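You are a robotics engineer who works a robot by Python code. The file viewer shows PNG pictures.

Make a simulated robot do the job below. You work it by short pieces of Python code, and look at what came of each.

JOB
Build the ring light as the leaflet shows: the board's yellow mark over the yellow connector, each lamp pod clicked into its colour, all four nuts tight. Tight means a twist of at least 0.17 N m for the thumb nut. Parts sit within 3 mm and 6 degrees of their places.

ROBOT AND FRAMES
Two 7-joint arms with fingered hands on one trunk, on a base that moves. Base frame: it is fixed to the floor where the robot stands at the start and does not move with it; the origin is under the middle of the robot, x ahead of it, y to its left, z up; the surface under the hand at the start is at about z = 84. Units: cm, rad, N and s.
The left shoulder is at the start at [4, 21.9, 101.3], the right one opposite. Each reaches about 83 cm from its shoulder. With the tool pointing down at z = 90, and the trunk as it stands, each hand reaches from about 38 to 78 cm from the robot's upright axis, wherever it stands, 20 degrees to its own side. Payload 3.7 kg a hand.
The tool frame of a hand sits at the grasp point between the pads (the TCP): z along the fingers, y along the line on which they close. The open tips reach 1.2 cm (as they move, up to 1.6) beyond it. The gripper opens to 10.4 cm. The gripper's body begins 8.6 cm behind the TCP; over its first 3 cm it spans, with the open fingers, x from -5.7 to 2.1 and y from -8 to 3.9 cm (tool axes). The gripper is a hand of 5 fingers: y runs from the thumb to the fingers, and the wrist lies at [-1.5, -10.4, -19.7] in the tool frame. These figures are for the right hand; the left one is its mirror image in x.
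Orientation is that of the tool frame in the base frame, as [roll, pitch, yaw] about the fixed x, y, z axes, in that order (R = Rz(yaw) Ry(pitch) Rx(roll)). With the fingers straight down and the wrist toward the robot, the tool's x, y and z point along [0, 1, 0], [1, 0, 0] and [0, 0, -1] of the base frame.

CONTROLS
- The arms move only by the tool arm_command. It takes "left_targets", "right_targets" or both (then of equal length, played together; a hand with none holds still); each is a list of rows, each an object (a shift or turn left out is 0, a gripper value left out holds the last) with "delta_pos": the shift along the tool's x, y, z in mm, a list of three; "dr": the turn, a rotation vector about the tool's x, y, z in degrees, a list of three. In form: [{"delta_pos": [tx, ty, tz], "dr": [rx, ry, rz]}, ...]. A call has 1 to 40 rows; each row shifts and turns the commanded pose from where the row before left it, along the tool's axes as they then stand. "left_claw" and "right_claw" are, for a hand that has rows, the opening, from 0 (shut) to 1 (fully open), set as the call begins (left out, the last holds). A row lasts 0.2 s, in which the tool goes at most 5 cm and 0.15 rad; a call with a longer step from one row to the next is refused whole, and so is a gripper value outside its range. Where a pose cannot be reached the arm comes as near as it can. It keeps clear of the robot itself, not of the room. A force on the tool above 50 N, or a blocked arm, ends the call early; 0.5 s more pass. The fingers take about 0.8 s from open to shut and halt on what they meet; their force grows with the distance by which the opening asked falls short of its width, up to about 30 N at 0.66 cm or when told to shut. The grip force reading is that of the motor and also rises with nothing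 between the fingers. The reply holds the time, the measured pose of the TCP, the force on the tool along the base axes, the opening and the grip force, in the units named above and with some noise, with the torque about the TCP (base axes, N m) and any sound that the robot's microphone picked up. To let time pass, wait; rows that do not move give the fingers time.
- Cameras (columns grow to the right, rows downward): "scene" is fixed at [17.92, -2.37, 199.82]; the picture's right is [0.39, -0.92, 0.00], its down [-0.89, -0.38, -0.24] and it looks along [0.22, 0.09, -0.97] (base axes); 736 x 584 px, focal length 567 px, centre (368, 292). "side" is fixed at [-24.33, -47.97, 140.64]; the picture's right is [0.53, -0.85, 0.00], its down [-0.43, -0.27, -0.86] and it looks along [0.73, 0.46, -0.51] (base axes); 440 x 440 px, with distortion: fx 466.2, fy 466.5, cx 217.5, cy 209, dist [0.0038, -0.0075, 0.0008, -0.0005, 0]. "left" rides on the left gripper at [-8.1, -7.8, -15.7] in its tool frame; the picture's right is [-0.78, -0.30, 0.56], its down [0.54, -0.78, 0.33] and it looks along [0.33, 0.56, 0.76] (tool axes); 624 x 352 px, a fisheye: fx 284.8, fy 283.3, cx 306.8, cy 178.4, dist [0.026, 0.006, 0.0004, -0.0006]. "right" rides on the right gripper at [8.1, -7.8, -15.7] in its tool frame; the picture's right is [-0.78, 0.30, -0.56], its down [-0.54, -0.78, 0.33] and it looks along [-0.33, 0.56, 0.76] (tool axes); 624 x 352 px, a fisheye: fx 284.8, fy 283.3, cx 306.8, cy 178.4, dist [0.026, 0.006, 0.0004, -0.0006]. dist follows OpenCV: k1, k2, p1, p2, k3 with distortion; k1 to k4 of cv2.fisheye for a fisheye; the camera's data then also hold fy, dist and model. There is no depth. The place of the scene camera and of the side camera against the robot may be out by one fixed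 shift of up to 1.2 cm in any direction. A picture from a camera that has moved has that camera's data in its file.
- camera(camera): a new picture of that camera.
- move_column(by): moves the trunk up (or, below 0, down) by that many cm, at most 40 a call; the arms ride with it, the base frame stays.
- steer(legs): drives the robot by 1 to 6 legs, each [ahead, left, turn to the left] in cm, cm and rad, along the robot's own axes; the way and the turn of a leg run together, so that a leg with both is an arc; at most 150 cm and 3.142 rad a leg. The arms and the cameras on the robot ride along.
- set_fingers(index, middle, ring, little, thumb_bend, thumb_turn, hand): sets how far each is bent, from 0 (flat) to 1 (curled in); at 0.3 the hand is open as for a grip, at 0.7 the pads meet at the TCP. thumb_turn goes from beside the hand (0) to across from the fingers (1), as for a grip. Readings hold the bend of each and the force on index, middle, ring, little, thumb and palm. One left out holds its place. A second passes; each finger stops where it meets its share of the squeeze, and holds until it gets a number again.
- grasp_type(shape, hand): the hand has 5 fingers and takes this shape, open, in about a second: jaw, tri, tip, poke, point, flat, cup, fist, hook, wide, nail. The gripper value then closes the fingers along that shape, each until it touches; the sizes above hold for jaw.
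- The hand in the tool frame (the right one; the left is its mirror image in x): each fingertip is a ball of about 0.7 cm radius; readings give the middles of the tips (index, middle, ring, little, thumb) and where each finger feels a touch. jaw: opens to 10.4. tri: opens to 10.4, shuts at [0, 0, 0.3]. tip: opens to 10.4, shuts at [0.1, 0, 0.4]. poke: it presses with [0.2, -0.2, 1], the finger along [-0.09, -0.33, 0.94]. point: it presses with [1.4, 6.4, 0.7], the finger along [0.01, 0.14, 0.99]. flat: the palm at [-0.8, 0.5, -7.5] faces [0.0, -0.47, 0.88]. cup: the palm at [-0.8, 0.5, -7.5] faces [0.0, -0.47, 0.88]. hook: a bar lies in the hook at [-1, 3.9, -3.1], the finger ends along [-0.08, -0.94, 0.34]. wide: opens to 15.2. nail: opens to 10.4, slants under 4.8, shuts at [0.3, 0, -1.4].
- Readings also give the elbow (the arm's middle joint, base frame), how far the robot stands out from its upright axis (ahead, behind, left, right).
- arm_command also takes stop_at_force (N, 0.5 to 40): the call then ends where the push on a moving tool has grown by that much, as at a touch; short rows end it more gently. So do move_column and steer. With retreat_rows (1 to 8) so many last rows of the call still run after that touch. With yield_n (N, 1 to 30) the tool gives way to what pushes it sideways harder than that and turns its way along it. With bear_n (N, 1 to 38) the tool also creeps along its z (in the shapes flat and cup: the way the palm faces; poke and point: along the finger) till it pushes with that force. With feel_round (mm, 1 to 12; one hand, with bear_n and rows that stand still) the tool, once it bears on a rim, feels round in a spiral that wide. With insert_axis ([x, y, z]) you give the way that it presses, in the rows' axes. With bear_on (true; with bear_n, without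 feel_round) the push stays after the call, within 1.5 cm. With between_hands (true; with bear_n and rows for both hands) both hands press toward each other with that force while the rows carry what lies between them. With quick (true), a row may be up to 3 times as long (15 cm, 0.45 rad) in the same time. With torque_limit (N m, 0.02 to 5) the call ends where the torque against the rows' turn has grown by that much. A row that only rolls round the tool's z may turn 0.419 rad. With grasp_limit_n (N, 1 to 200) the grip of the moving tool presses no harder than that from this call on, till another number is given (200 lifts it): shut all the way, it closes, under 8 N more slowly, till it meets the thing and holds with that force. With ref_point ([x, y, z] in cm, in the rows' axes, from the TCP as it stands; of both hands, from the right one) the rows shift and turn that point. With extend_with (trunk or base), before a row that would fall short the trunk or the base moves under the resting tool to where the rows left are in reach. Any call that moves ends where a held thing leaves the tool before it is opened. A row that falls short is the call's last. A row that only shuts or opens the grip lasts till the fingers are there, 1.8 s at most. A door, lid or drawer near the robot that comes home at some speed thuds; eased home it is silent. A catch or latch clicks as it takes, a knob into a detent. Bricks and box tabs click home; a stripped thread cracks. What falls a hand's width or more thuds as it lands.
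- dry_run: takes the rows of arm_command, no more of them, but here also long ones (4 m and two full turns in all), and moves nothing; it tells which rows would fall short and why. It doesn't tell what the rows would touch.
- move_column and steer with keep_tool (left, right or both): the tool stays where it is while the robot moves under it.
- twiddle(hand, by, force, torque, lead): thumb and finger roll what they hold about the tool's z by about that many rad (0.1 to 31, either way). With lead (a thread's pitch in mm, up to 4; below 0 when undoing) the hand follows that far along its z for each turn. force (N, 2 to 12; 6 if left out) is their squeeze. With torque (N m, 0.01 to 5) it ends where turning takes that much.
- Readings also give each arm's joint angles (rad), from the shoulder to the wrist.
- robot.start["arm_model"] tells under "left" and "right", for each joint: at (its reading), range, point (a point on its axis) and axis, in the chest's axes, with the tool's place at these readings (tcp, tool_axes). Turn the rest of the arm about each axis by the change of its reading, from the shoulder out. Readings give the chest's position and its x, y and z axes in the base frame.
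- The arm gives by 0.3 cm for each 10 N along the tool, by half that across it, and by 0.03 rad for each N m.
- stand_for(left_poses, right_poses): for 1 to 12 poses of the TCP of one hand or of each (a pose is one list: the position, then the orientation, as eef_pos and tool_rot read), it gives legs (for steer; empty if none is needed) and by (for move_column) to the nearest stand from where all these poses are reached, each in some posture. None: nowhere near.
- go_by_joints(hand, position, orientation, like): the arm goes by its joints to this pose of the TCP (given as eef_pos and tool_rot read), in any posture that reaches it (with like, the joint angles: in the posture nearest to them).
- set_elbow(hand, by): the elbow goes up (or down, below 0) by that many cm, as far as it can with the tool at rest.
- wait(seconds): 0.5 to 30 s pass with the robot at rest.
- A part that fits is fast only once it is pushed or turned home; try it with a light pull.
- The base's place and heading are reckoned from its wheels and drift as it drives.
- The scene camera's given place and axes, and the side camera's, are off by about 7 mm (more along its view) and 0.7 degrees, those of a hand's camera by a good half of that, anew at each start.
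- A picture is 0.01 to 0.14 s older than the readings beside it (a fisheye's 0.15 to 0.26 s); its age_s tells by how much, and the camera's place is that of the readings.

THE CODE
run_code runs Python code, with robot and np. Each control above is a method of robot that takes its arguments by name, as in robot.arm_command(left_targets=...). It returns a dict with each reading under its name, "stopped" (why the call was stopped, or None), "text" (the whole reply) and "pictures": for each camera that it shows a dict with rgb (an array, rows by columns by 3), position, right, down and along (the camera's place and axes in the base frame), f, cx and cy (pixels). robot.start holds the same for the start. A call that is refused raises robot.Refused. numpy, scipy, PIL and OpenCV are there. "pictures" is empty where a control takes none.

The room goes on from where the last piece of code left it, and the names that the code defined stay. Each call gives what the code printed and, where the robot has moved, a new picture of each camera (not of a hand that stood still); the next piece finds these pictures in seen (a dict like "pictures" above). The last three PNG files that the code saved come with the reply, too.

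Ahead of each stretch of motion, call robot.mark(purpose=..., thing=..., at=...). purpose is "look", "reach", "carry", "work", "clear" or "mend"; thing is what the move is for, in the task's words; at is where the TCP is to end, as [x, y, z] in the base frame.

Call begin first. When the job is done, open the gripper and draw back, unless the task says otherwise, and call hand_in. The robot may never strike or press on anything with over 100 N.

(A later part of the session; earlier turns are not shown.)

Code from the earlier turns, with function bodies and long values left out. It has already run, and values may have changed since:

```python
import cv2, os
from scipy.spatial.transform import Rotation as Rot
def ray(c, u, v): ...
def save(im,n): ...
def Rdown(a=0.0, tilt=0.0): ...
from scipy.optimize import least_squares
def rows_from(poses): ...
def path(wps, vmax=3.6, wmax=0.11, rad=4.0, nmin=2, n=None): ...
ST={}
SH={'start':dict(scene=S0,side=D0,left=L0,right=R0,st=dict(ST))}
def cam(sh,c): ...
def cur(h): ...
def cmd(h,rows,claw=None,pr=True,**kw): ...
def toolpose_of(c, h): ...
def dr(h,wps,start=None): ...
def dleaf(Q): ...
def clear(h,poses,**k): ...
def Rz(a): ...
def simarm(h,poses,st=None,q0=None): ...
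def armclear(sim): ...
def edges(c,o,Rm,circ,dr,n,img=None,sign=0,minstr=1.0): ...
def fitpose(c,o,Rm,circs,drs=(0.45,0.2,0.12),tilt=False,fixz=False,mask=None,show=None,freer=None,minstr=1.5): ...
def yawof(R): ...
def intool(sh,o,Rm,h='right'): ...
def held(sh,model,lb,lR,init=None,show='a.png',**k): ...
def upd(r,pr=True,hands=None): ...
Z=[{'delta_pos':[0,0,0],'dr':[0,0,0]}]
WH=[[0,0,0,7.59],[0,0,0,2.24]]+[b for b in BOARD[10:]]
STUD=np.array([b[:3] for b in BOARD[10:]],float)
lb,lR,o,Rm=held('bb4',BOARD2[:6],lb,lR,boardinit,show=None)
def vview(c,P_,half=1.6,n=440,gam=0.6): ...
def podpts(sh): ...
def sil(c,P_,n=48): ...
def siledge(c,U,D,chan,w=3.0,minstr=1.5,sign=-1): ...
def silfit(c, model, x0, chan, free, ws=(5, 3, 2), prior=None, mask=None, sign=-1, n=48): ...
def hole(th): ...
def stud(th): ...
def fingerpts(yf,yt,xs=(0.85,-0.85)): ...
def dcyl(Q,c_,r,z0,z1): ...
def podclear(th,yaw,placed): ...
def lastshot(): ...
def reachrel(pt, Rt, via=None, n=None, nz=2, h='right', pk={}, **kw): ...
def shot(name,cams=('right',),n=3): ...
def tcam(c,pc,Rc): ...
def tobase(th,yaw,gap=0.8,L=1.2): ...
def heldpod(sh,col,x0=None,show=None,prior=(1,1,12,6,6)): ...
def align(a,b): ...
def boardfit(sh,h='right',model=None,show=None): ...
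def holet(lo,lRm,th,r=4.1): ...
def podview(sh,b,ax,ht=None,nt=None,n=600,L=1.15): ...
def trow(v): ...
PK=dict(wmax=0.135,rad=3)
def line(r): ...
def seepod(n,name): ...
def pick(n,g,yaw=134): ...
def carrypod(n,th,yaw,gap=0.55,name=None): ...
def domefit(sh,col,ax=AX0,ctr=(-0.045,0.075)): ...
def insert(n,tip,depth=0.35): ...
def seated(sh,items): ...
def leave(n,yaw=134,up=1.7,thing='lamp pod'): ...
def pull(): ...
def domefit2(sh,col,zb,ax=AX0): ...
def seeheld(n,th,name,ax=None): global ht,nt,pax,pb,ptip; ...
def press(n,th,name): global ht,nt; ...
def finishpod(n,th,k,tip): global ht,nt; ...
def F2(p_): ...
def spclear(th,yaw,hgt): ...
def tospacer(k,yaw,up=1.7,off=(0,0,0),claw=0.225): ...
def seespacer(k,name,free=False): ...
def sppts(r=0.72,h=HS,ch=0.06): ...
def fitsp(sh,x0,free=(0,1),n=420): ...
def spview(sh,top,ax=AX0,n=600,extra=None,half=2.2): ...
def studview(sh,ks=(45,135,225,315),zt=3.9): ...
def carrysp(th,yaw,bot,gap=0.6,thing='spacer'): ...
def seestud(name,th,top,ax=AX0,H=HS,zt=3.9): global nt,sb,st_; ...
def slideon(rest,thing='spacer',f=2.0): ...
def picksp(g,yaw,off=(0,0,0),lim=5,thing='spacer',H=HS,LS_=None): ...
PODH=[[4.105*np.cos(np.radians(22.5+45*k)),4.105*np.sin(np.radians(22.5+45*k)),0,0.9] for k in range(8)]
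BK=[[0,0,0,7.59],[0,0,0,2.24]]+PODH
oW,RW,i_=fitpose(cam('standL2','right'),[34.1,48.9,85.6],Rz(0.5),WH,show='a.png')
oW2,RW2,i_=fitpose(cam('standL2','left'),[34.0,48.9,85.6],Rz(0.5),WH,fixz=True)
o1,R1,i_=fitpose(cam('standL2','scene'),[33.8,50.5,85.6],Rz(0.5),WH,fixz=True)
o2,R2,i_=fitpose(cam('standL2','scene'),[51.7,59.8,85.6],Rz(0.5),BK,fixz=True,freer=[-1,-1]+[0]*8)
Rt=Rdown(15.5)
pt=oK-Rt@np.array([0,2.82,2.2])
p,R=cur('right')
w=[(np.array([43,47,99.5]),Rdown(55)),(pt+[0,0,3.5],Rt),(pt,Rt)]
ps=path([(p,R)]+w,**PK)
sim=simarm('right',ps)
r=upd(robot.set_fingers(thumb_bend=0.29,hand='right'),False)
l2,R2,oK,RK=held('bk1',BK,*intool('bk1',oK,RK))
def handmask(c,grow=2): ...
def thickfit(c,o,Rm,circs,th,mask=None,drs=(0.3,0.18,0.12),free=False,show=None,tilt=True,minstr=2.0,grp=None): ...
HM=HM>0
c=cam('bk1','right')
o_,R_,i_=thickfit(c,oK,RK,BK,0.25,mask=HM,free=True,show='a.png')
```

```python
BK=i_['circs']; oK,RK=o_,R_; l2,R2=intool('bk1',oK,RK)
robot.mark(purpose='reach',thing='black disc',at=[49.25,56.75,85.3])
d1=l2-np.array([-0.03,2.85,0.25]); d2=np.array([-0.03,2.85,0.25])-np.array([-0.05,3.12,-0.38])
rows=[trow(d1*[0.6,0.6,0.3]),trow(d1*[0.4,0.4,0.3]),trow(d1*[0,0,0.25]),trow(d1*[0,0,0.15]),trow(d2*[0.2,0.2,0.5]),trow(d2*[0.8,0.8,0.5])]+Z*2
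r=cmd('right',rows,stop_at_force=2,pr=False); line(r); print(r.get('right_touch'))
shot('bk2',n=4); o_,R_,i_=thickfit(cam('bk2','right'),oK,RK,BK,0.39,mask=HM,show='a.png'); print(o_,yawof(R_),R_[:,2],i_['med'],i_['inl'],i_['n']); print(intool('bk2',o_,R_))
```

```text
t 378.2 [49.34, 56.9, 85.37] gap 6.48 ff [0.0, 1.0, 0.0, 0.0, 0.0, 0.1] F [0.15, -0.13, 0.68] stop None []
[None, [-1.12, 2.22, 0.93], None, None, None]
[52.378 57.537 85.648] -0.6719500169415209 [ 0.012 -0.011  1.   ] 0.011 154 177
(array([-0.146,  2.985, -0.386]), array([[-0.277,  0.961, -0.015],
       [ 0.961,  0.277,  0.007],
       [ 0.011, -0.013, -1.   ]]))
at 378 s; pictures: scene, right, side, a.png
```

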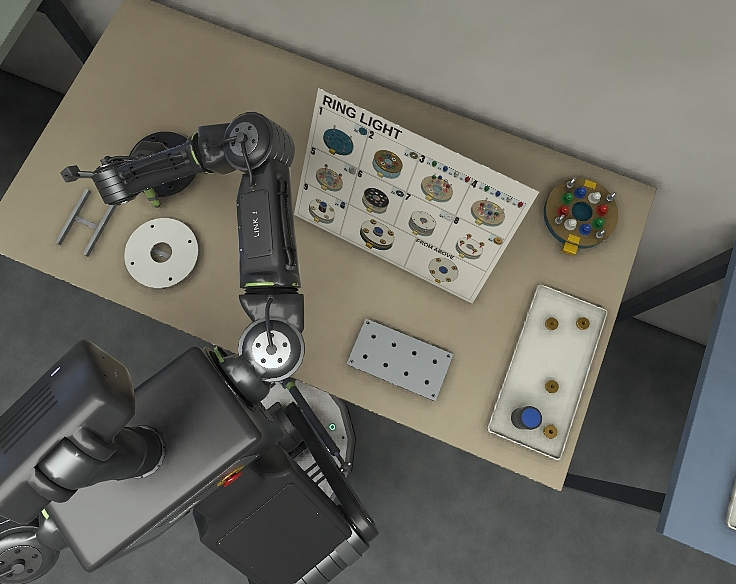

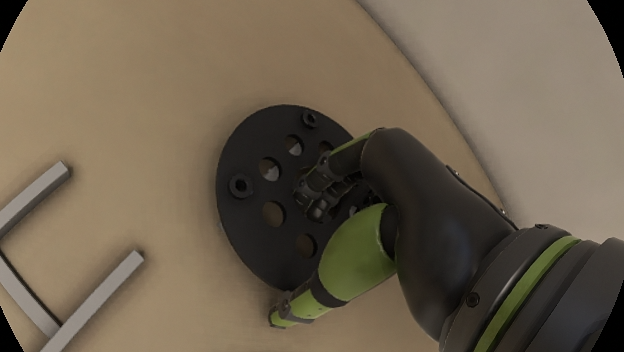

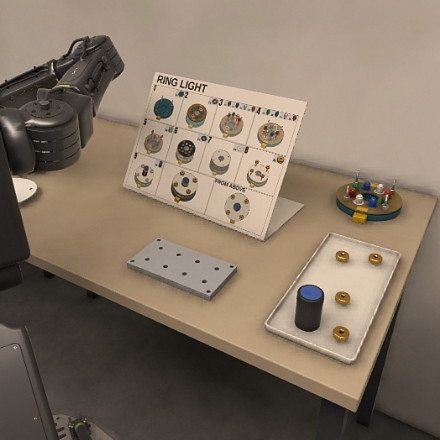

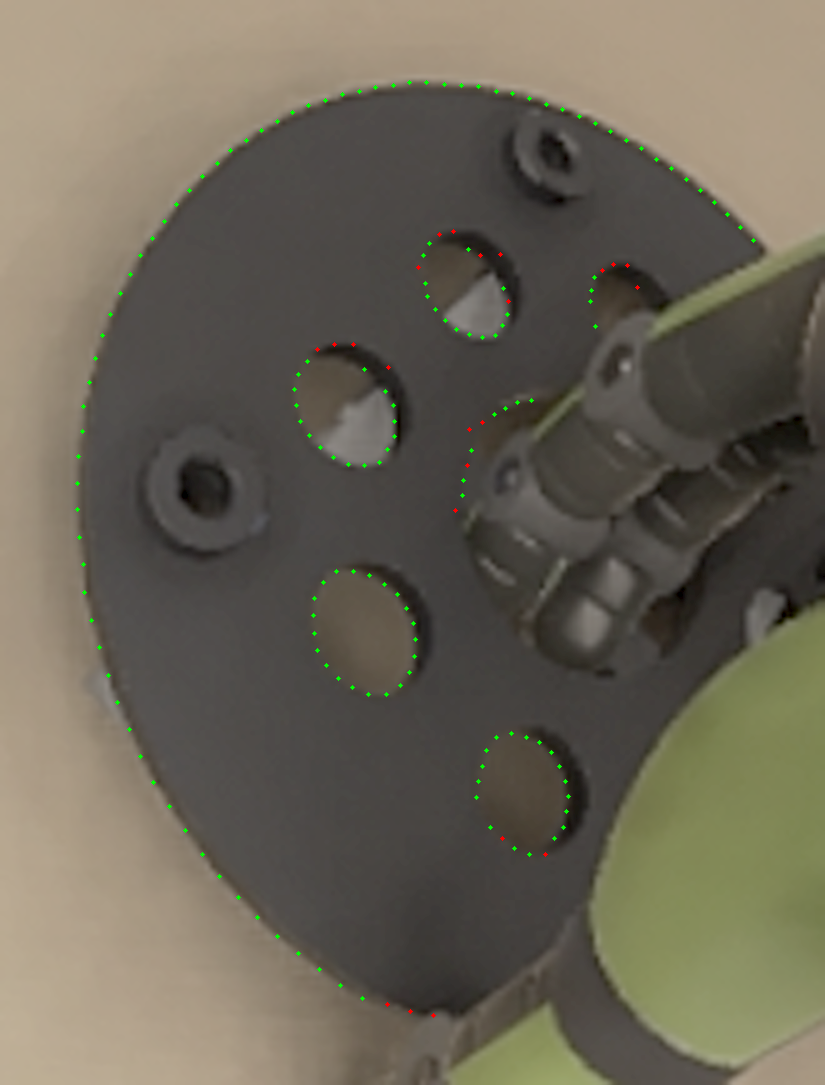

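```python
r=upd(robot.set_fingers(index=0.635,middle=0.635,thumb_bend=0.427,hand='right'),False); line(r); print(r['right_bend'],r['right_fingertips'],r.get('right_touch'))
shot('bk3',n=4)
def kfit(sh,l_,R_l,th=0.39,model=None,show='a.png',drs=(0.6,0.4,0.25,0.15,0.12),mask=None):
    c=cam(sh,'right'); pc,Rc=toolpose_of(SH[sh]['right'],'right')
    o,Rm,i_=thickfit(c,pc+Rc@l_,Rc@R_l,model or BK,th,mask=HM if mask is None else mask,show=show,drs=drs); l2,R2=intool(sh,o,Rm)
    print('world',o,'yaw %.2f'%yawof(Rm),'n',Rm[:,2],'fit',i_['med'],i_['inl'],'/',i_['n'],'| in tool',l2,R2[:,2],R2[:,0]); return l2,R2,o,Rm
lk,lRk,o_,R_=kfit('bk3',lb,lR@Rz(-7.3))
```

```text
t 379.4 [49.35, 56.81, 85.32] gap 3.93 ff [4.7, 0.0, 0.0, 0.0, 5.2, 0.1] F [0.03, -0.03, 0.52] stop None []
[0.66, 0.62, 0.95, 0.96, 0.45, 1.0] [[0.78, 1.3, 0.3], [-0.74, 1.85, 0.18], [-2.51, -0.65, -5.47], [-3.56, -0.86, -6.23], [-0.32, -4.01, 0.37]] [[0.99, 1.89, -1.12], None, None, None, [-0.21, -3.41, -0.1]]
world [53.217 58.131 86.992] yaw -0.70 n [-0.127 -0.068  0.99 ] fit 0.017 135 / 181 | in tool [ 0.169  3.975 -1.754] [-0.035 -0.145 -0.989] [-0.275  0.953 -0.13 ]
at 379 s; pictures: scene, right, side, a.png
```

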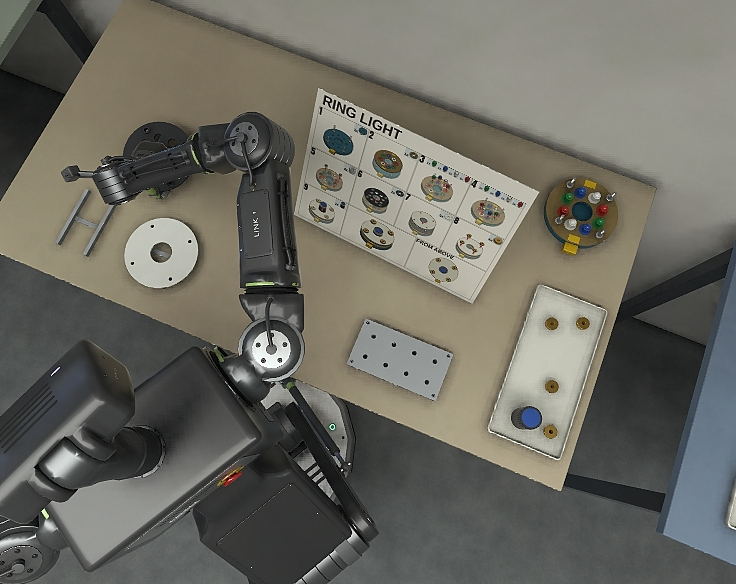

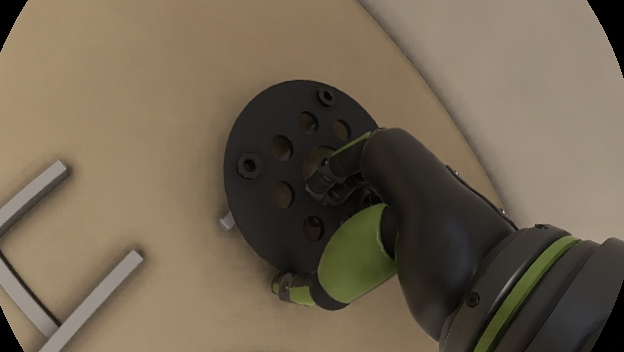

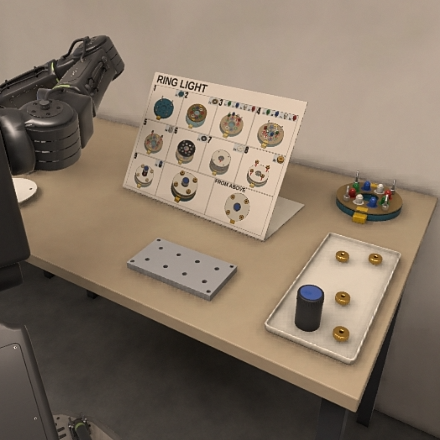

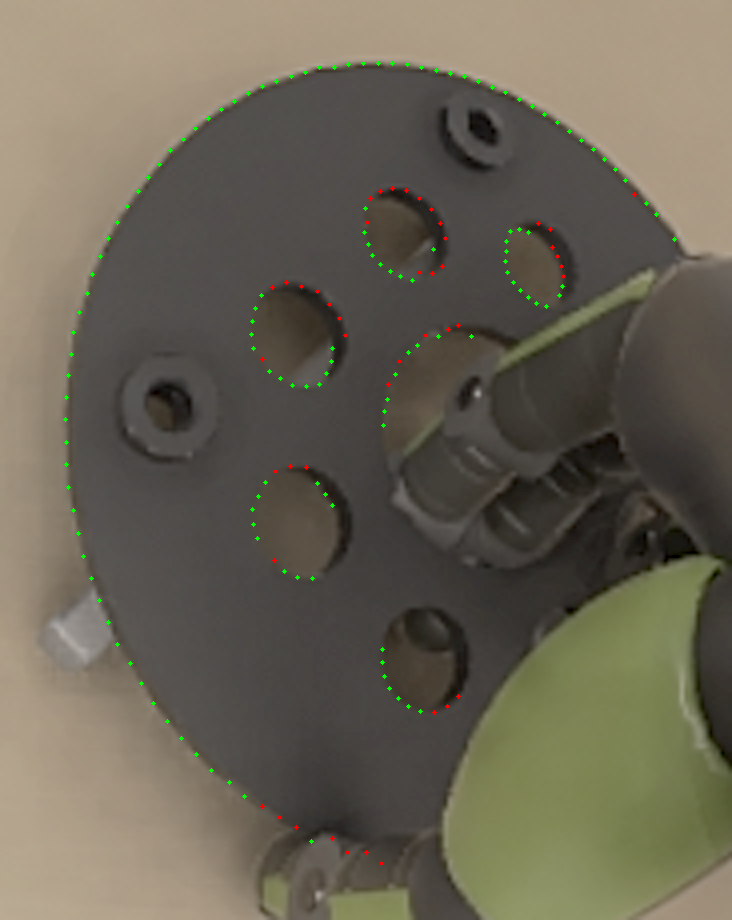

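```python
r=upd(robot.set_fingers(middle=0.635,hand='right'),False); line(r); print(r['right_bend'],r['right_fingertips'],r.get('right_touch'))
shot('bk4',n=4)
lk,lRk,o_,R_=kfit('bk4',lk,lRk,drs=(0.4,0.25,0.15,0.12))
```

```text
t 380.7 [49.36, 56.84, 85.35] gap 4.1 ff [4.6, 0.1, 0.0, 0.0, 5.1, 0.1] F [0.09, 0.23, -0.08] stop None []
[0.63, 0.63, 0.95, 0.96, 0.47, 1.0] [[0.6, 1.61, 0.52], [-0.96, 1.75, 0.24], [-2.51, -0.65, -5.47], [-3.56, -0.86, -6.23], [-0.31, -3.93, 0.29]] [[0.71, 1.78, -0.98], None, None, None, [-0.35, -3.39, -0.17]]
world [53.251 58.489 86.967] yaw 5.89 n [-0.153 -0.057  0.987] fit 0.013 151 / 185 | in tool [ 0.476  4.088 -1.696] [-0.016 -0.166 -0.986] [-0.164  0.973 -0.161]
at 381 s; pictures: scene, side, a.png
```

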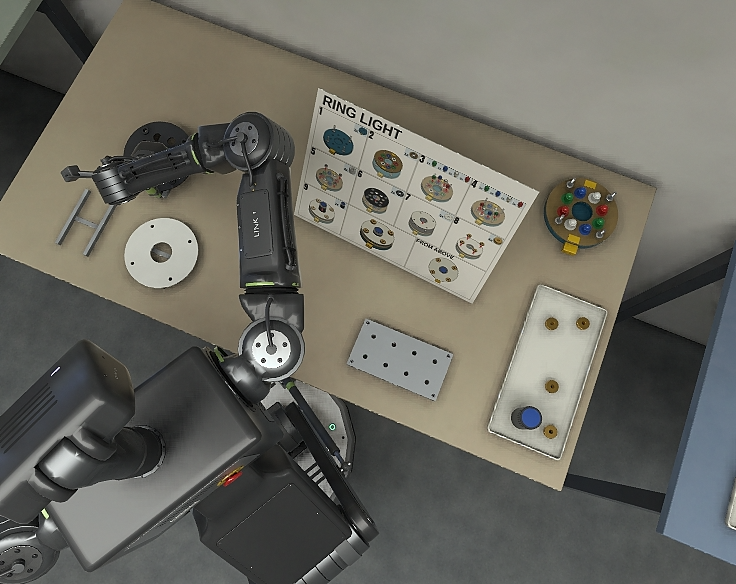

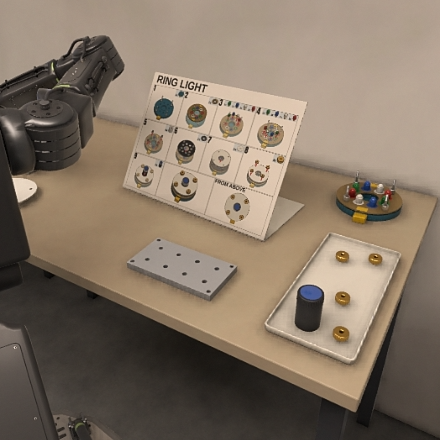

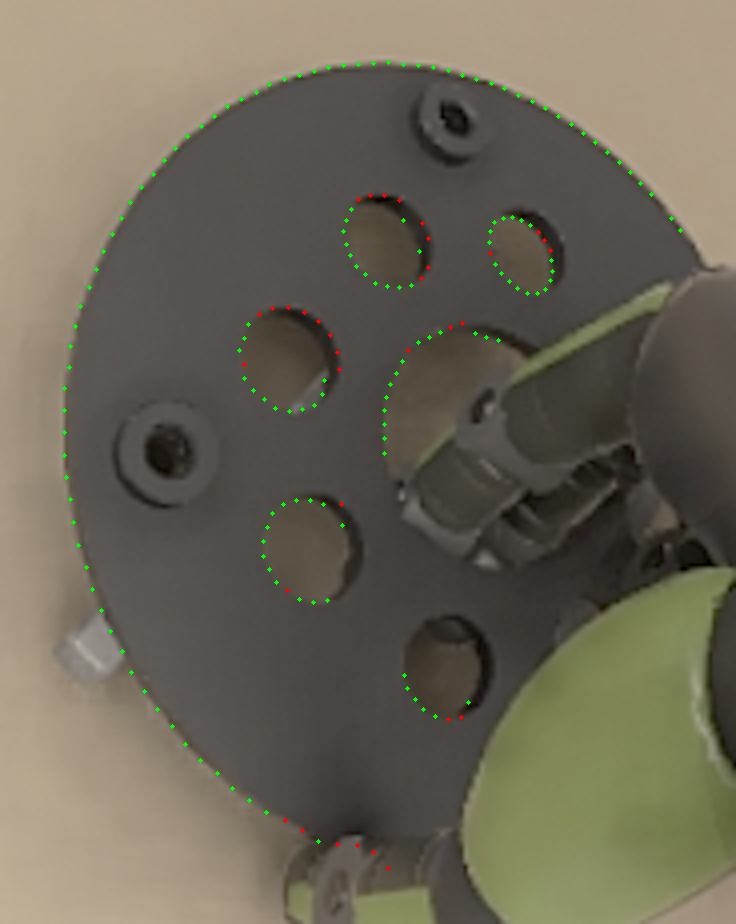

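```python
r=upd(robot.set_fingers(middle=0.67,hand='right'),False); line(r); print(r['right_bend'],r['right_fingertips'],r.get('right_touch'))
shot('bk5',n=4)
lk,lRk,o_,R_=kfit('bk5',lk,lRk,drs=(0.5,0.35,0.25,0.15,0.12))
```

```text
t 382.0 [49.35, 56.82, 85.33] gap 4.64 ff [1.9, 1.4, 0.2, 0.1, 2.3, 0.0] F [-0.01, 0.24, -0.12] stop None []
[0.61, 0.66, 0.95, 0.96, 0.45, 1.0] [[0.68, 1.77, 0.4], [-1.08, 1.17, 0.22], [-2.51, -0.65, -5.47], [-3.56, -0.86, -6.23], [-0.34, -4.3, 0.29]] [[0.74, 1.75, -0.51], [-1.49, 1.88, -0.7], None, None, [-0.22, -3.85, -0.76]]
world [53.079 58.127 87.171] yaw 4.60 n [-0.313  0.223  0.923] fit 0.052 51 / 129 | in tool [ 0.183  3.833 -1.912] [ 0.296 -0.246 -0.923] [-0.179  0.935 -0.307]
at 382 s; pictures: scene, right, side, a.png
```

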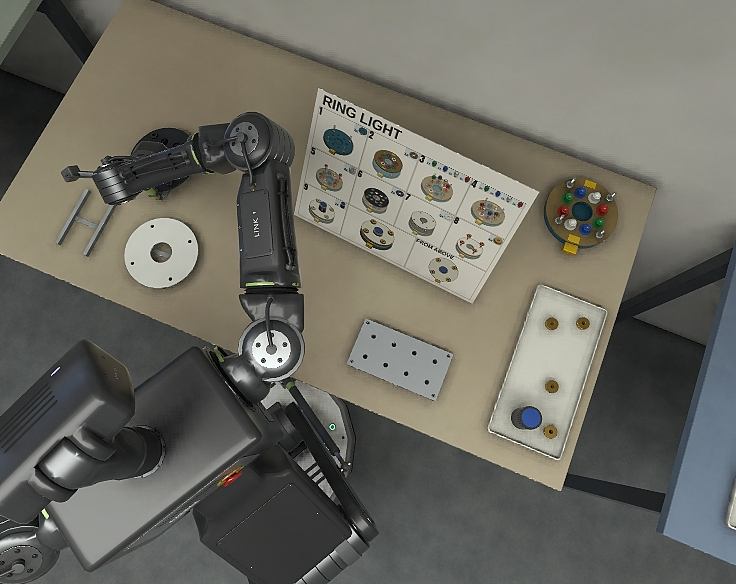

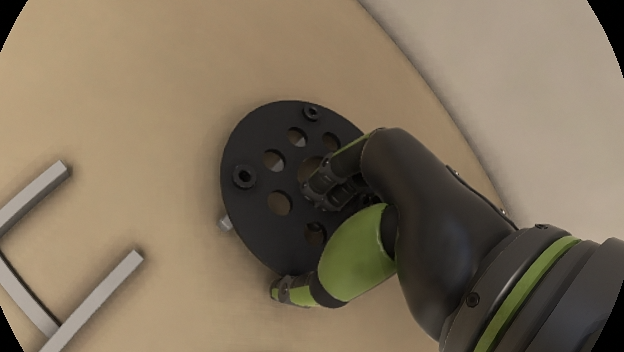

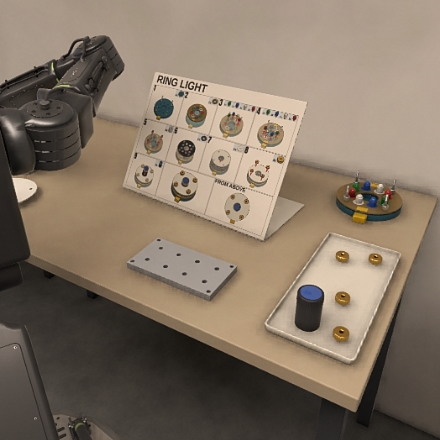

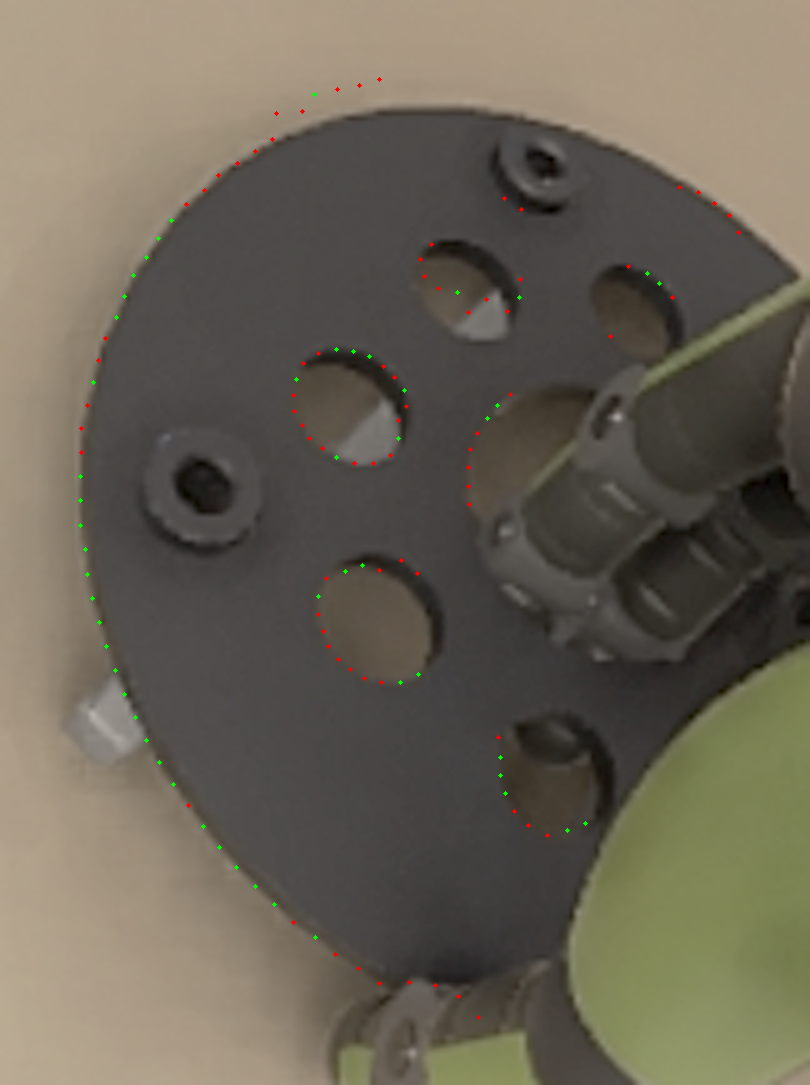

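```python
def Rxy(px,py): return Rot.from_rotvec(np.radians([px,py,0])).as_matrix()
def bestfit(sh,inits,th=0.39,model=None,drs=(0.5,0.3,0.18,0.12),mask=None):
    c=cam(sh,'right'); pc,Rc=toolpose_of(SH[sh]['right'],'right'); best=None
    for l_,R_l in inits:
        try: o,Rm,i_=thickfit(c,pc+Rc@l_,Rc@R_l,model or BK,th,mask=HM if mask is None else mask,drs=drs)
        except Exception as e: continue
        if best is None or i_['inl']>best[2]['inl']: best=(o,Rm,i_)
    return kfit(sh,*intool(sh,best[0],best[1]),th=th,model=model,drs=(0.15,0.12),mask=mask)
R0=Rdown(0).T
inits=[(np.array([x,3.7,z]),Rxy(p,0)@R0@Rz(-y)) for x in (-0.2,0.3) for z,p in ((-0.7,0),(-0.8,-3),(-0.8,3)) for y in (10,16)]
lk,lRk,o_,R_=bestfit('bk5',inits)
```

```text
world [53.034 57.85  86.235] yaw -0.52 n [0.01  0.118 0.993] fit 0.014 132 / 167 | in tool [-0.07   3.719 -0.975] [ 0.109  0.037 -0.993] [-0.274  0.962  0.005]
at 382 s; pictures: a.png
```

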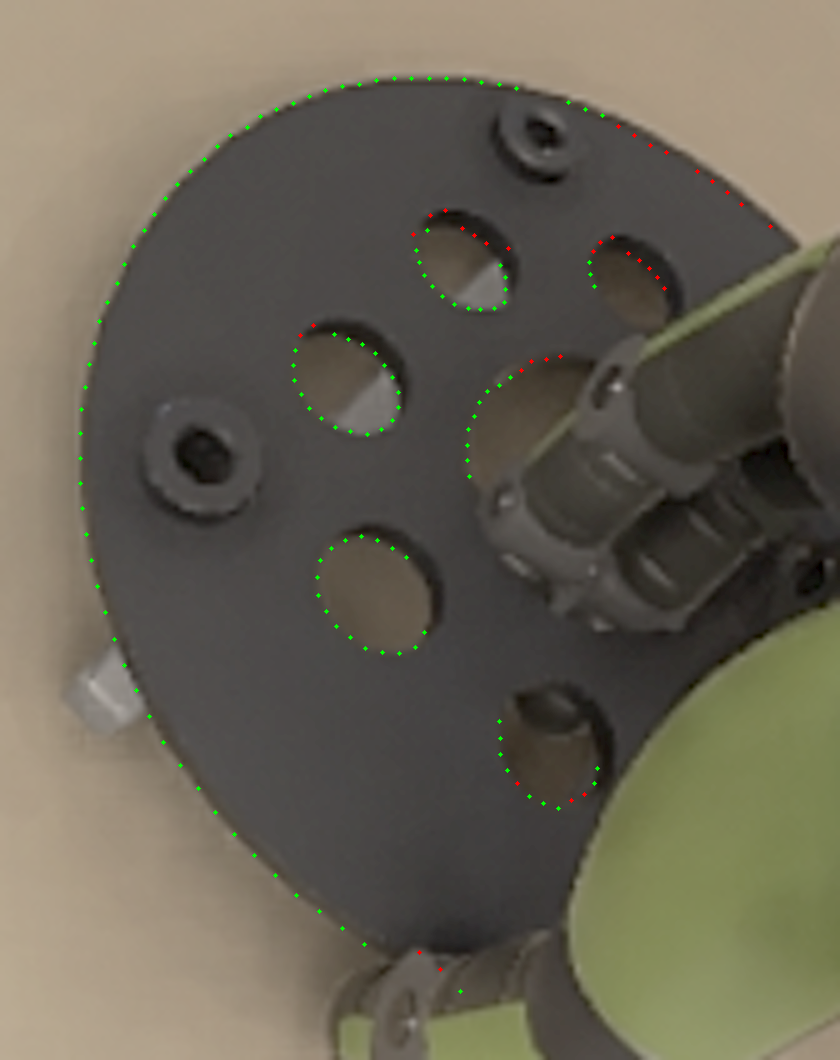

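```python
robot.mark(purpose='mend',thing='black disc',at=[49.35,56.82,85.33])
r=upd(robot.set_fingers(index=0.645,middle=0.67,thumb_bend=0.455,hand='right'),False); line(r); print(r['right_bend'],r['right_fingertips'],r.get('right_touch'))
shot('bk6',n=4)
inits=[(np.array([x,3.9,z]),Rxy(p,q)@R0@Rz(-14)) for x in (-0.1,0.3) for z,p in ((-1.0,0),(-1.4,3),(-1.4,-3),(-1.8,8),(-1.8,-8)) for q in (-4,4)]
lk,lRk,o_,R_=bestfit('bk6',inits)
```

```text
t 382.9 [49.36, 56.82, 85.31] gap 4.25 ff [6.0, 4.0, 0.1, 0.0, 7.9, 0.0] F [0.08, 0.09, 0.3] stop None []
[0.64, 0.69, 0.95, 0.96, 0.48, 1.0] [[0.59, 1.49, 0.43], [-1.16, 0.8, 0.38], [-2.51, -0.65, -5.47], [-3.56, -0.86, -6.23], [-0.15, -4.29, 0.32]] [[0.83, 1.64, -0.63], [-1.6, 1.97, -0.88], None, None, [-0.11, -3.92, -0.76]]
world [53.025 57.831 86.291] yaw -1.38 n [0.025 0.09  0.996] fit 0.017 125 / 166 | in tool [-0.085  3.694 -1.057] [ 0.077  0.044 -0.996] [-0.289  0.957  0.02 ]
at 383 s; pictures: scene, right, side, a.png
```

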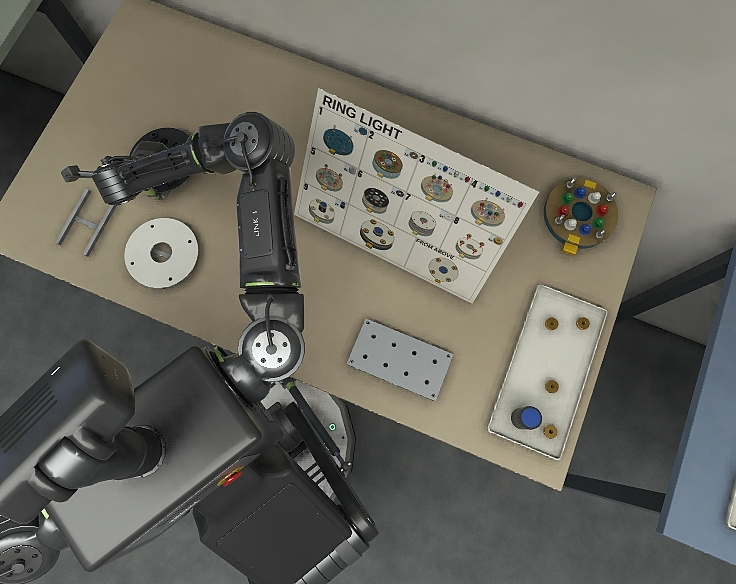

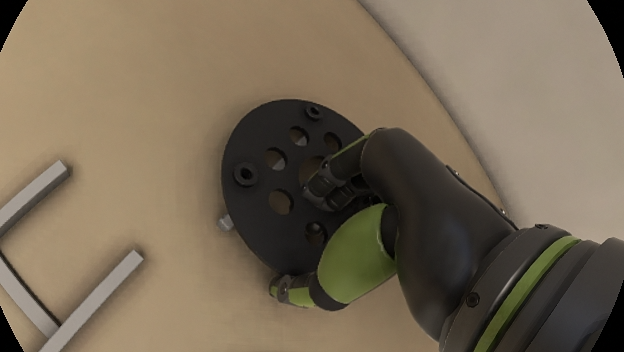

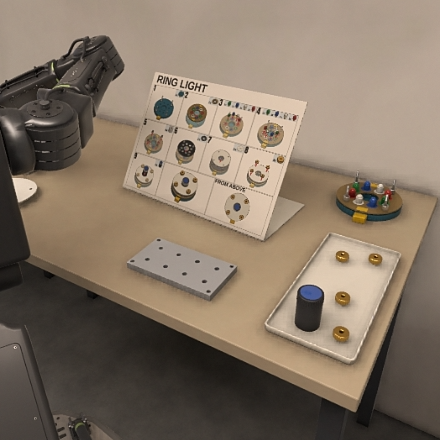

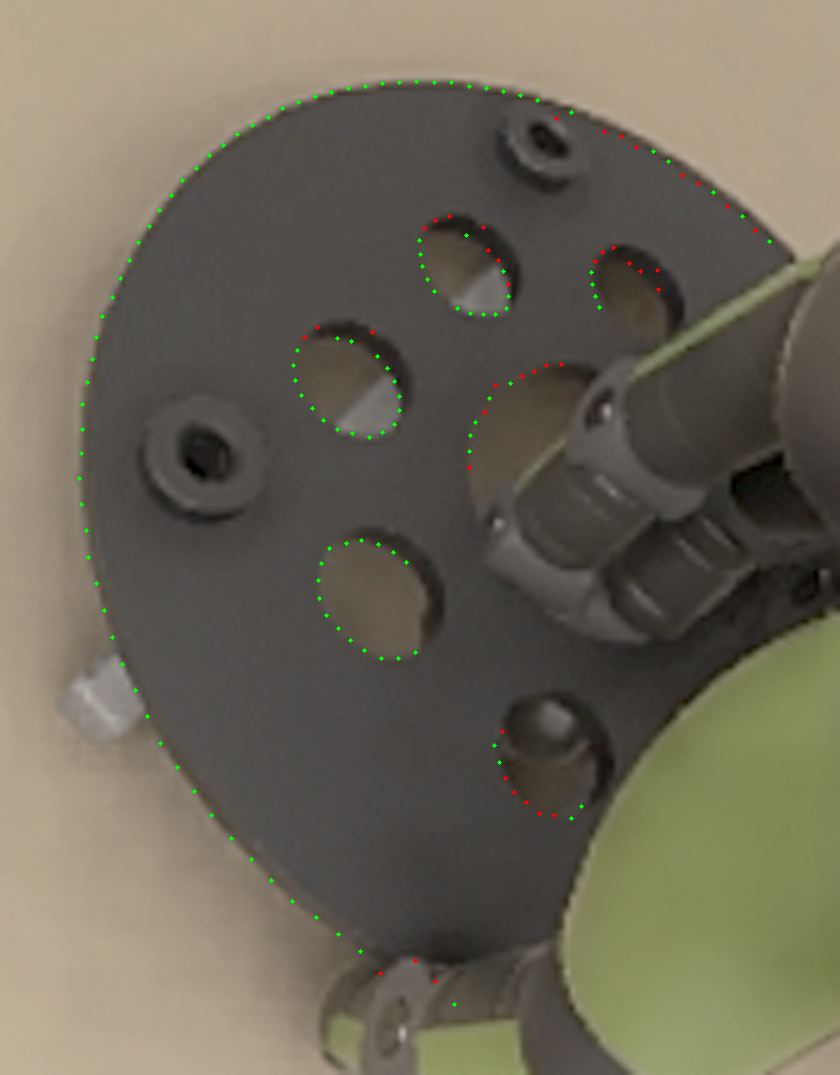

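```python
robot.mark(purpose='carry',thing='black disc',at=[49.35,56.82,86.0])
r=cmd('right',[trow([0,0,-0.25])]*3+Z*4,pr=False); line(r); print(r['right_bend'],r['right_fingertips'],r.get('right_touch'))
shot('bk7',n=2); lk,lRk,o_,R_=bestfit('bk7',[(lk,lRk)]+inits)
r=upd(robot.wait(seconds=1.5),False); line(r); print(r['right_bend'],r['right_fingertips'],r.get('right_touch'))
shot('bk8',n=2); lk,lRk,o_,R_=bestfit('bk8',[(lk,lRk)]+inits)
```

```text
t 384.4 [49.29, 56.81, 85.95] gap 4.23 ff [6.1, 3.7, 0.1, 0.0, 7.8, 0.0] F [0.01, -0.07, -1.04] stop None []
[0.64, 0.69, 0.95, 0.96, 0.48, 1.0] [[0.62, 1.46, 0.4], [-1.16, 0.8, 0.38], [-2.51, -0.65, -5.47], [-3.56, -0.86, -6.23], [-0.15, -4.29, 0.32]] [[0.8, 1.7, -0.69], [-1.62, 2.01, -0.85], None, None, [-0.1, -3.93, -0.86]]
world [52.891 57.745 87.202] yaw -1.79 n [-0.002  0.085  0.996] fit 0.017 112 / 161 | in tool [-0.144  3.657 -1.262] [ 0.078  0.017 -0.997] [-0.294  0.956 -0.006]
t 385.9 [49.29, 56.81, 85.95] gap 4.23 ff [6.2, 3.7, 0.1, 0.0, 7.8, 0.0] F [-0.11, -0.05, -0.6] stop None []
[0.64, 0.69, 0.95, 0.96, 0.48, 1.0] [[0.62, 1.46, 0.4], [-1.16, 0.8, 0.38], [-2.51, -0.65, -5.47], [-3.56, -0.86, -6.23], [-0.15, -4.29, 0.32]] [[0.86, 1.69, -0.65], [-1.6, 2.01, -0.94], None, None, [-0.14, -3.84, -0.75]]
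world [52.899 57.742 87.136] yaw -1.78 n [0.005 0.073 0.997] fit 0.019 117 / 159 | in tool [-0.148  3.663 -1.206] [ 0.065  0.02  -0.998] [-0.294  0.956  0.   ]
at 386 s; pictures: scene, right, side, a.png
```

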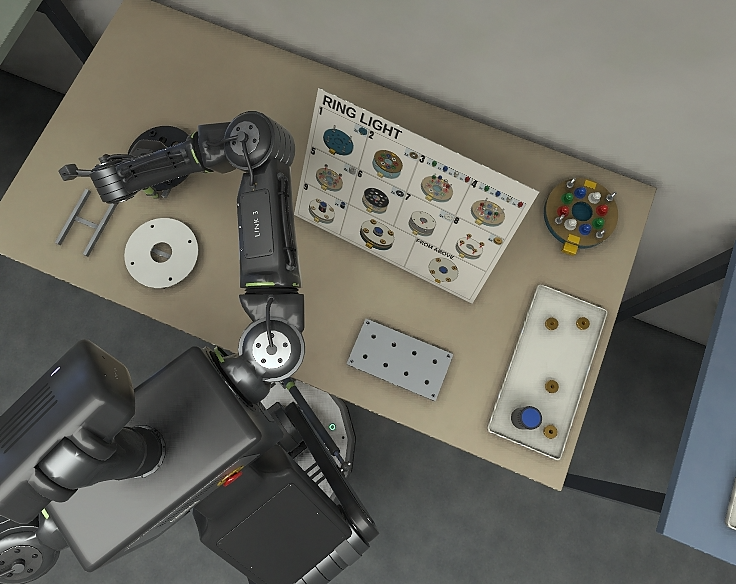

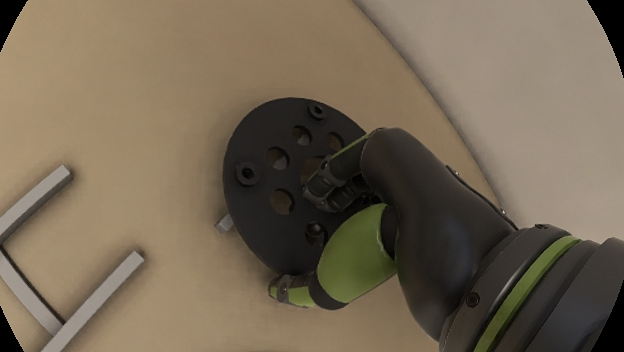

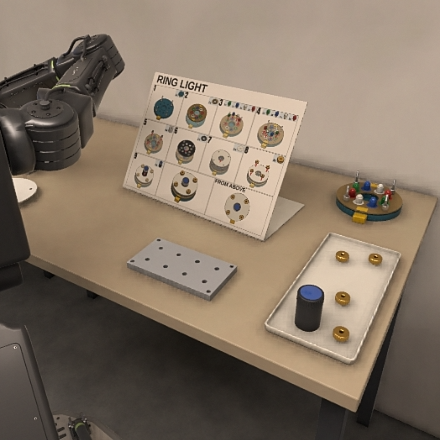

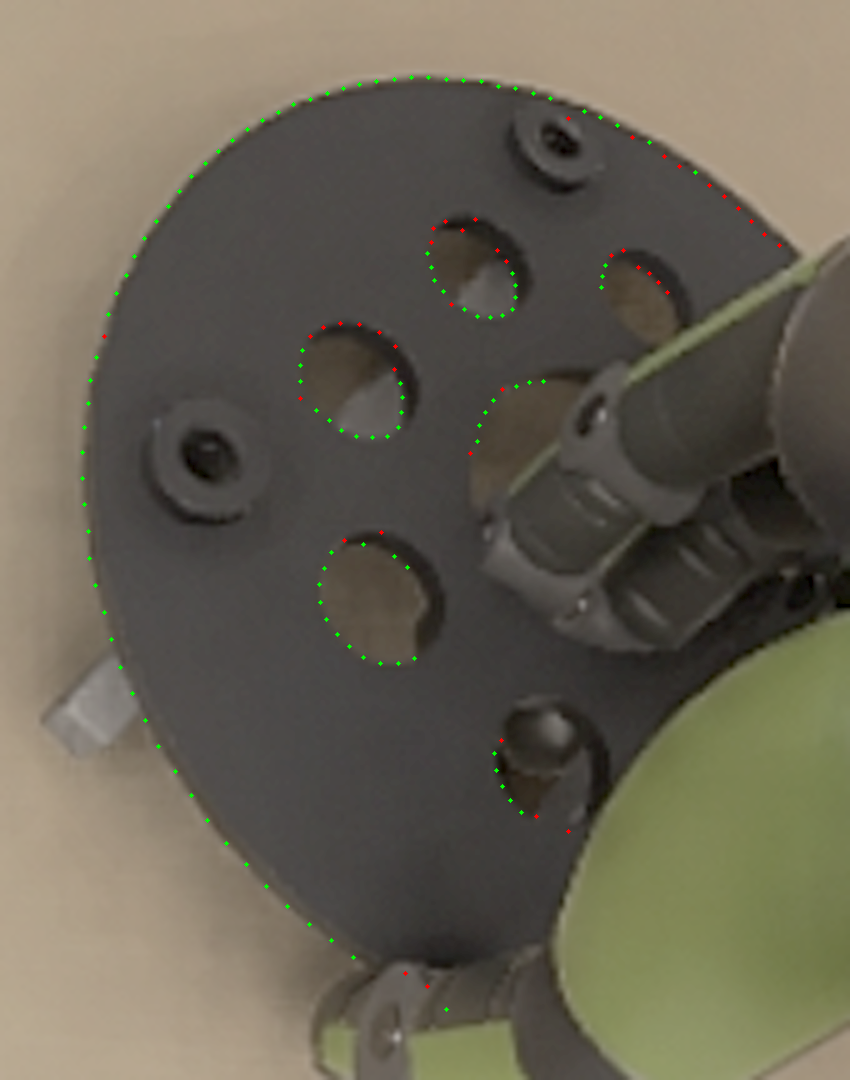

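```python
def feats_black(th=0.39,rp=0.88,hb=0.5,rb=0.75,rh=0.35):
    F=[dict(c=(0,0),z=0,r=7.59,s=1,k='out',th=th),dict(c=(0,0),z=0,r=2.23,s=-1,k='hole',th=th),dict(c=(0,0),z=0,r=2.23,s=1,k='far')]
    for q in PODH: F+=[dict(c=q[:2],z=0,r=rp,s=-1,k='hole',th=th),dict(c=q[:2],z=0,r=rp,s=1,k='far')]
    for q in STUD: F+=[dict(c=q[:2],z=hb,r=rh,s=1,k='all',w=2),dict(c=q[:2],z=hb,r=rb,s=-1,k='near',w=1.5)]
    return F
def gfit(c,o,Rm,mk,par=None,free=(),mask=None,drs=(0.22,0.14,0.1),show=None,minstr=1.5,tilt=True):
    o=np.array(o,float); Rm=Rm.copy(); par=dict(par or {})
    for dr_ in drs:
        F=mk(**par); E=[]; pcl=Rm.T@(c['position']-o)
        for j,f in enumerate(F):
            v=np.array(f['c'])-pcl[:2]; az=np.degrees(np.arctan2(v[1],v[0])); n=int(np.clip(f['r']*26,20,150)); d_=min(dr_,f['r']*0.7); parts=[]
            if f['k']=='all': parts=[(f['z'],0,360-360/n,n)]
            elif f['k']=='far': parts=[(f['z'],az-55,az+55,n//3)]
            elif f['k']=='near': parts=[(f['z'],az+125,az+235,n//3)]
            elif f['k']=='hole': parts=[(f['z']-f['th'],az-75,az+75,n//2),(f['z'],az+95,az+265,n//2)]
            elif f['k']=='out':
                ca=np.degrees(np.arccos(min(1,f['r']/max(np.linalg.norm(v),1e-3)))); parts=[(f['z'],az-180+ca,az+180-ca,int(n*(1-ca/180)))]+([(f['z']-f['th'],az+180-ca,az+180+ca,int(n*ca/180))] if ca>5 else [])
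            for z_,a0,a1,n_ in parts:
                e=edges(c,o,Rm,[f['c'][0],f['c'][1],z_,f['r'],a0,a1],d_,n_,sign=f['s'],minstr=minstr)
                if mask is not None and len(e): e=e[~mask[np.round(e[:,1]).astype(int),np.round(e[:,0]).astype(int)]]
                if len(e): E.append((j,e,ray(c,e[:,0],e[:,1])))
        def unp(x): return o+x[:3],Rm@Rot.from_rotvec(x[3:6]*[tilt,tilt,1]).as_matrix(),{**par,**{k:par[k]+x[6+i] for i,k in enumerate(free)}}
        def res(x,det=False):
            oo,RR,pp=unp(x); FF=mk(**pp) if free else F; pc=RR.T@(c['position']-oo); out=[]
            for j,e,d in E:
                f=FF[j]; dl=d@RR
                def rad(z_): return np.linalg.norm(pc[:2]+dl[:,:2]*((z_-pc[2])/dl[:,2])[:,None]-f['c'],axis=1)
                r_=rad(f['z'])
                if f['k']=='hole': r_=np.maximum(r_,rad(f['z']-f['th']))
                if f['k']=='out': r_=np.minimum(r_,rad(f['z']-f['th']))
                out.append(r_-f['r'])
            return out if det else np.r_[np.concatenate(out),x*1e-3]
        s_=least_squares(res,np.zeros(6+len(free)),loss='cauchy',f_scale=max(dr_*0.15,0.02)); D=res(s_.x,True); o,Rm,par=unp(s_.x)
    al=np.concatenate(D); info=dict(med=round(float(np.median(np.abs(al))),3),inl=int((np.abs(al)<0.04).sum()),n=len(al),par=par)
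    if show:
        pts=np.vstack([e for _,e,_ in E]); x0,y0=np.maximum(pts.min(0).astype(int)-15,0); x1,y1=pts.max(0).astype(int)+15; sc_=max(2,int(1100/max(x1-x0,y1-y0)))
        im=cv2.resize(c['rgb'][y0:y1,x0:x1],None,fx=sc_,fy=sc_,interpolation=cv2.INTER_CUBIC); im=np.clip(255*(im/255.)**0.6,0,255).astype(np.uint8)
        for (j,e,_),dd_ in zip(E,D):
            for p_,r_ in zip(e,dd_): cv2.circle(im,(int((p_[0]-x0+.5)*sc_),int((p_[1]-y0+.5)*sc_)),2,(0,255,0) if abs(r_)<0.04 else (255,0,0),-1)
        save(im,show)
    return o,Rm,info
KP=dict(th=0.39,rp=0.88,hb=0.5,rb=0.75,rh=0.35)
for sh in ('bk1','bk2'):
    o_,R_,i_=gfit(cam(sh,'right'),oK,RK,feats_black,KP,free=tuple(KP),mask=HM,drs=(0.3,0.22,0.14,0.1),show='a.png'); print(sh,o_,R_[:,2],i_)
KP=i_['par']
def gk(sh,l_,R_l,mk=feats_black,par=None,mask=None,show='a.png',**k):
    c=cam(sh,'right'); pc,Rc=toolpose_of(SH[sh]['right'],'right')
    o,Rm,i_=gfit(c,pc+Rc@l_,Rc@R_l,mk,KP if par is None else par,mask=HM if mask is None else mask,show=show,**k); l2,R2=intool(sh,o,Rm)
    print('world',o,'yaw %.2f'%yawof(Rm),'n',Rm[:,2],'fit',i_['med'],i_['inl'],'/',i_['n'],'| in tool',l2,R2[:,2],R2[:,0]); return l2,R2,o,Rm
for sh in ('bk6','bk7','bk8'): lk,lRk,o_,R_=gk(sh,lk,lRk,show='b.png')
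```

```text
bk1 [52.312 57.566 85.704] [ 0.001 -0.003  1.   ] {'med': 0.011, 'inl': 272, 'n': 288, 'par': {'th': np.float64(0.45258844405256565), 'rp': np.float64(0.8903805708070318), 'hb': np.float64(0.40786370843046155), 'rb': np.float64(0.761923331023461), 'rh': np.float64(0.3854078445241242)}}
bk2 [52.413 57.528 85.673] [ 0.003 -0.003  1.   ] {'med': 0.011, 'inl': 231, 'n': 247, 'par': {'th': np.float64(0.46434759683076327), 'rp': np.float64(0.8879349807241153), 'hb': np.float64(0.4142668682285522), 'rb': np.float64(0.7704540639715697), 'rh': np.float64(0.3658264220187553)}}
world [53.081 57.846 86.341] yaw -1.04 n [0.009 0.106 0.994] fit 0.011 217 / 223 | in tool [-0.086  3.751 -1.108] [ 0.097  0.033 -0.995] [-0.283  0.959  0.004]
world [52.957 57.742 87.146] yaw -1.67 n [-0.009  0.079  0.997] fit 0.011 202 / 215 | in tool [-0.164  3.72  -1.207] [ 0.075  0.008 -0.997] [-0.292  0.956 -0.014]
world [52.951 57.745 87.164] yaw -1.63 n [-0.01   0.084  0.996] fit 0.011 207 / 217 | in tool [-0.16   3.714 -1.234] [ 0.08   0.009 -0.997] [-0.292  0.956 -0.015]
at 386 s; pictures: a.png, b.png
```

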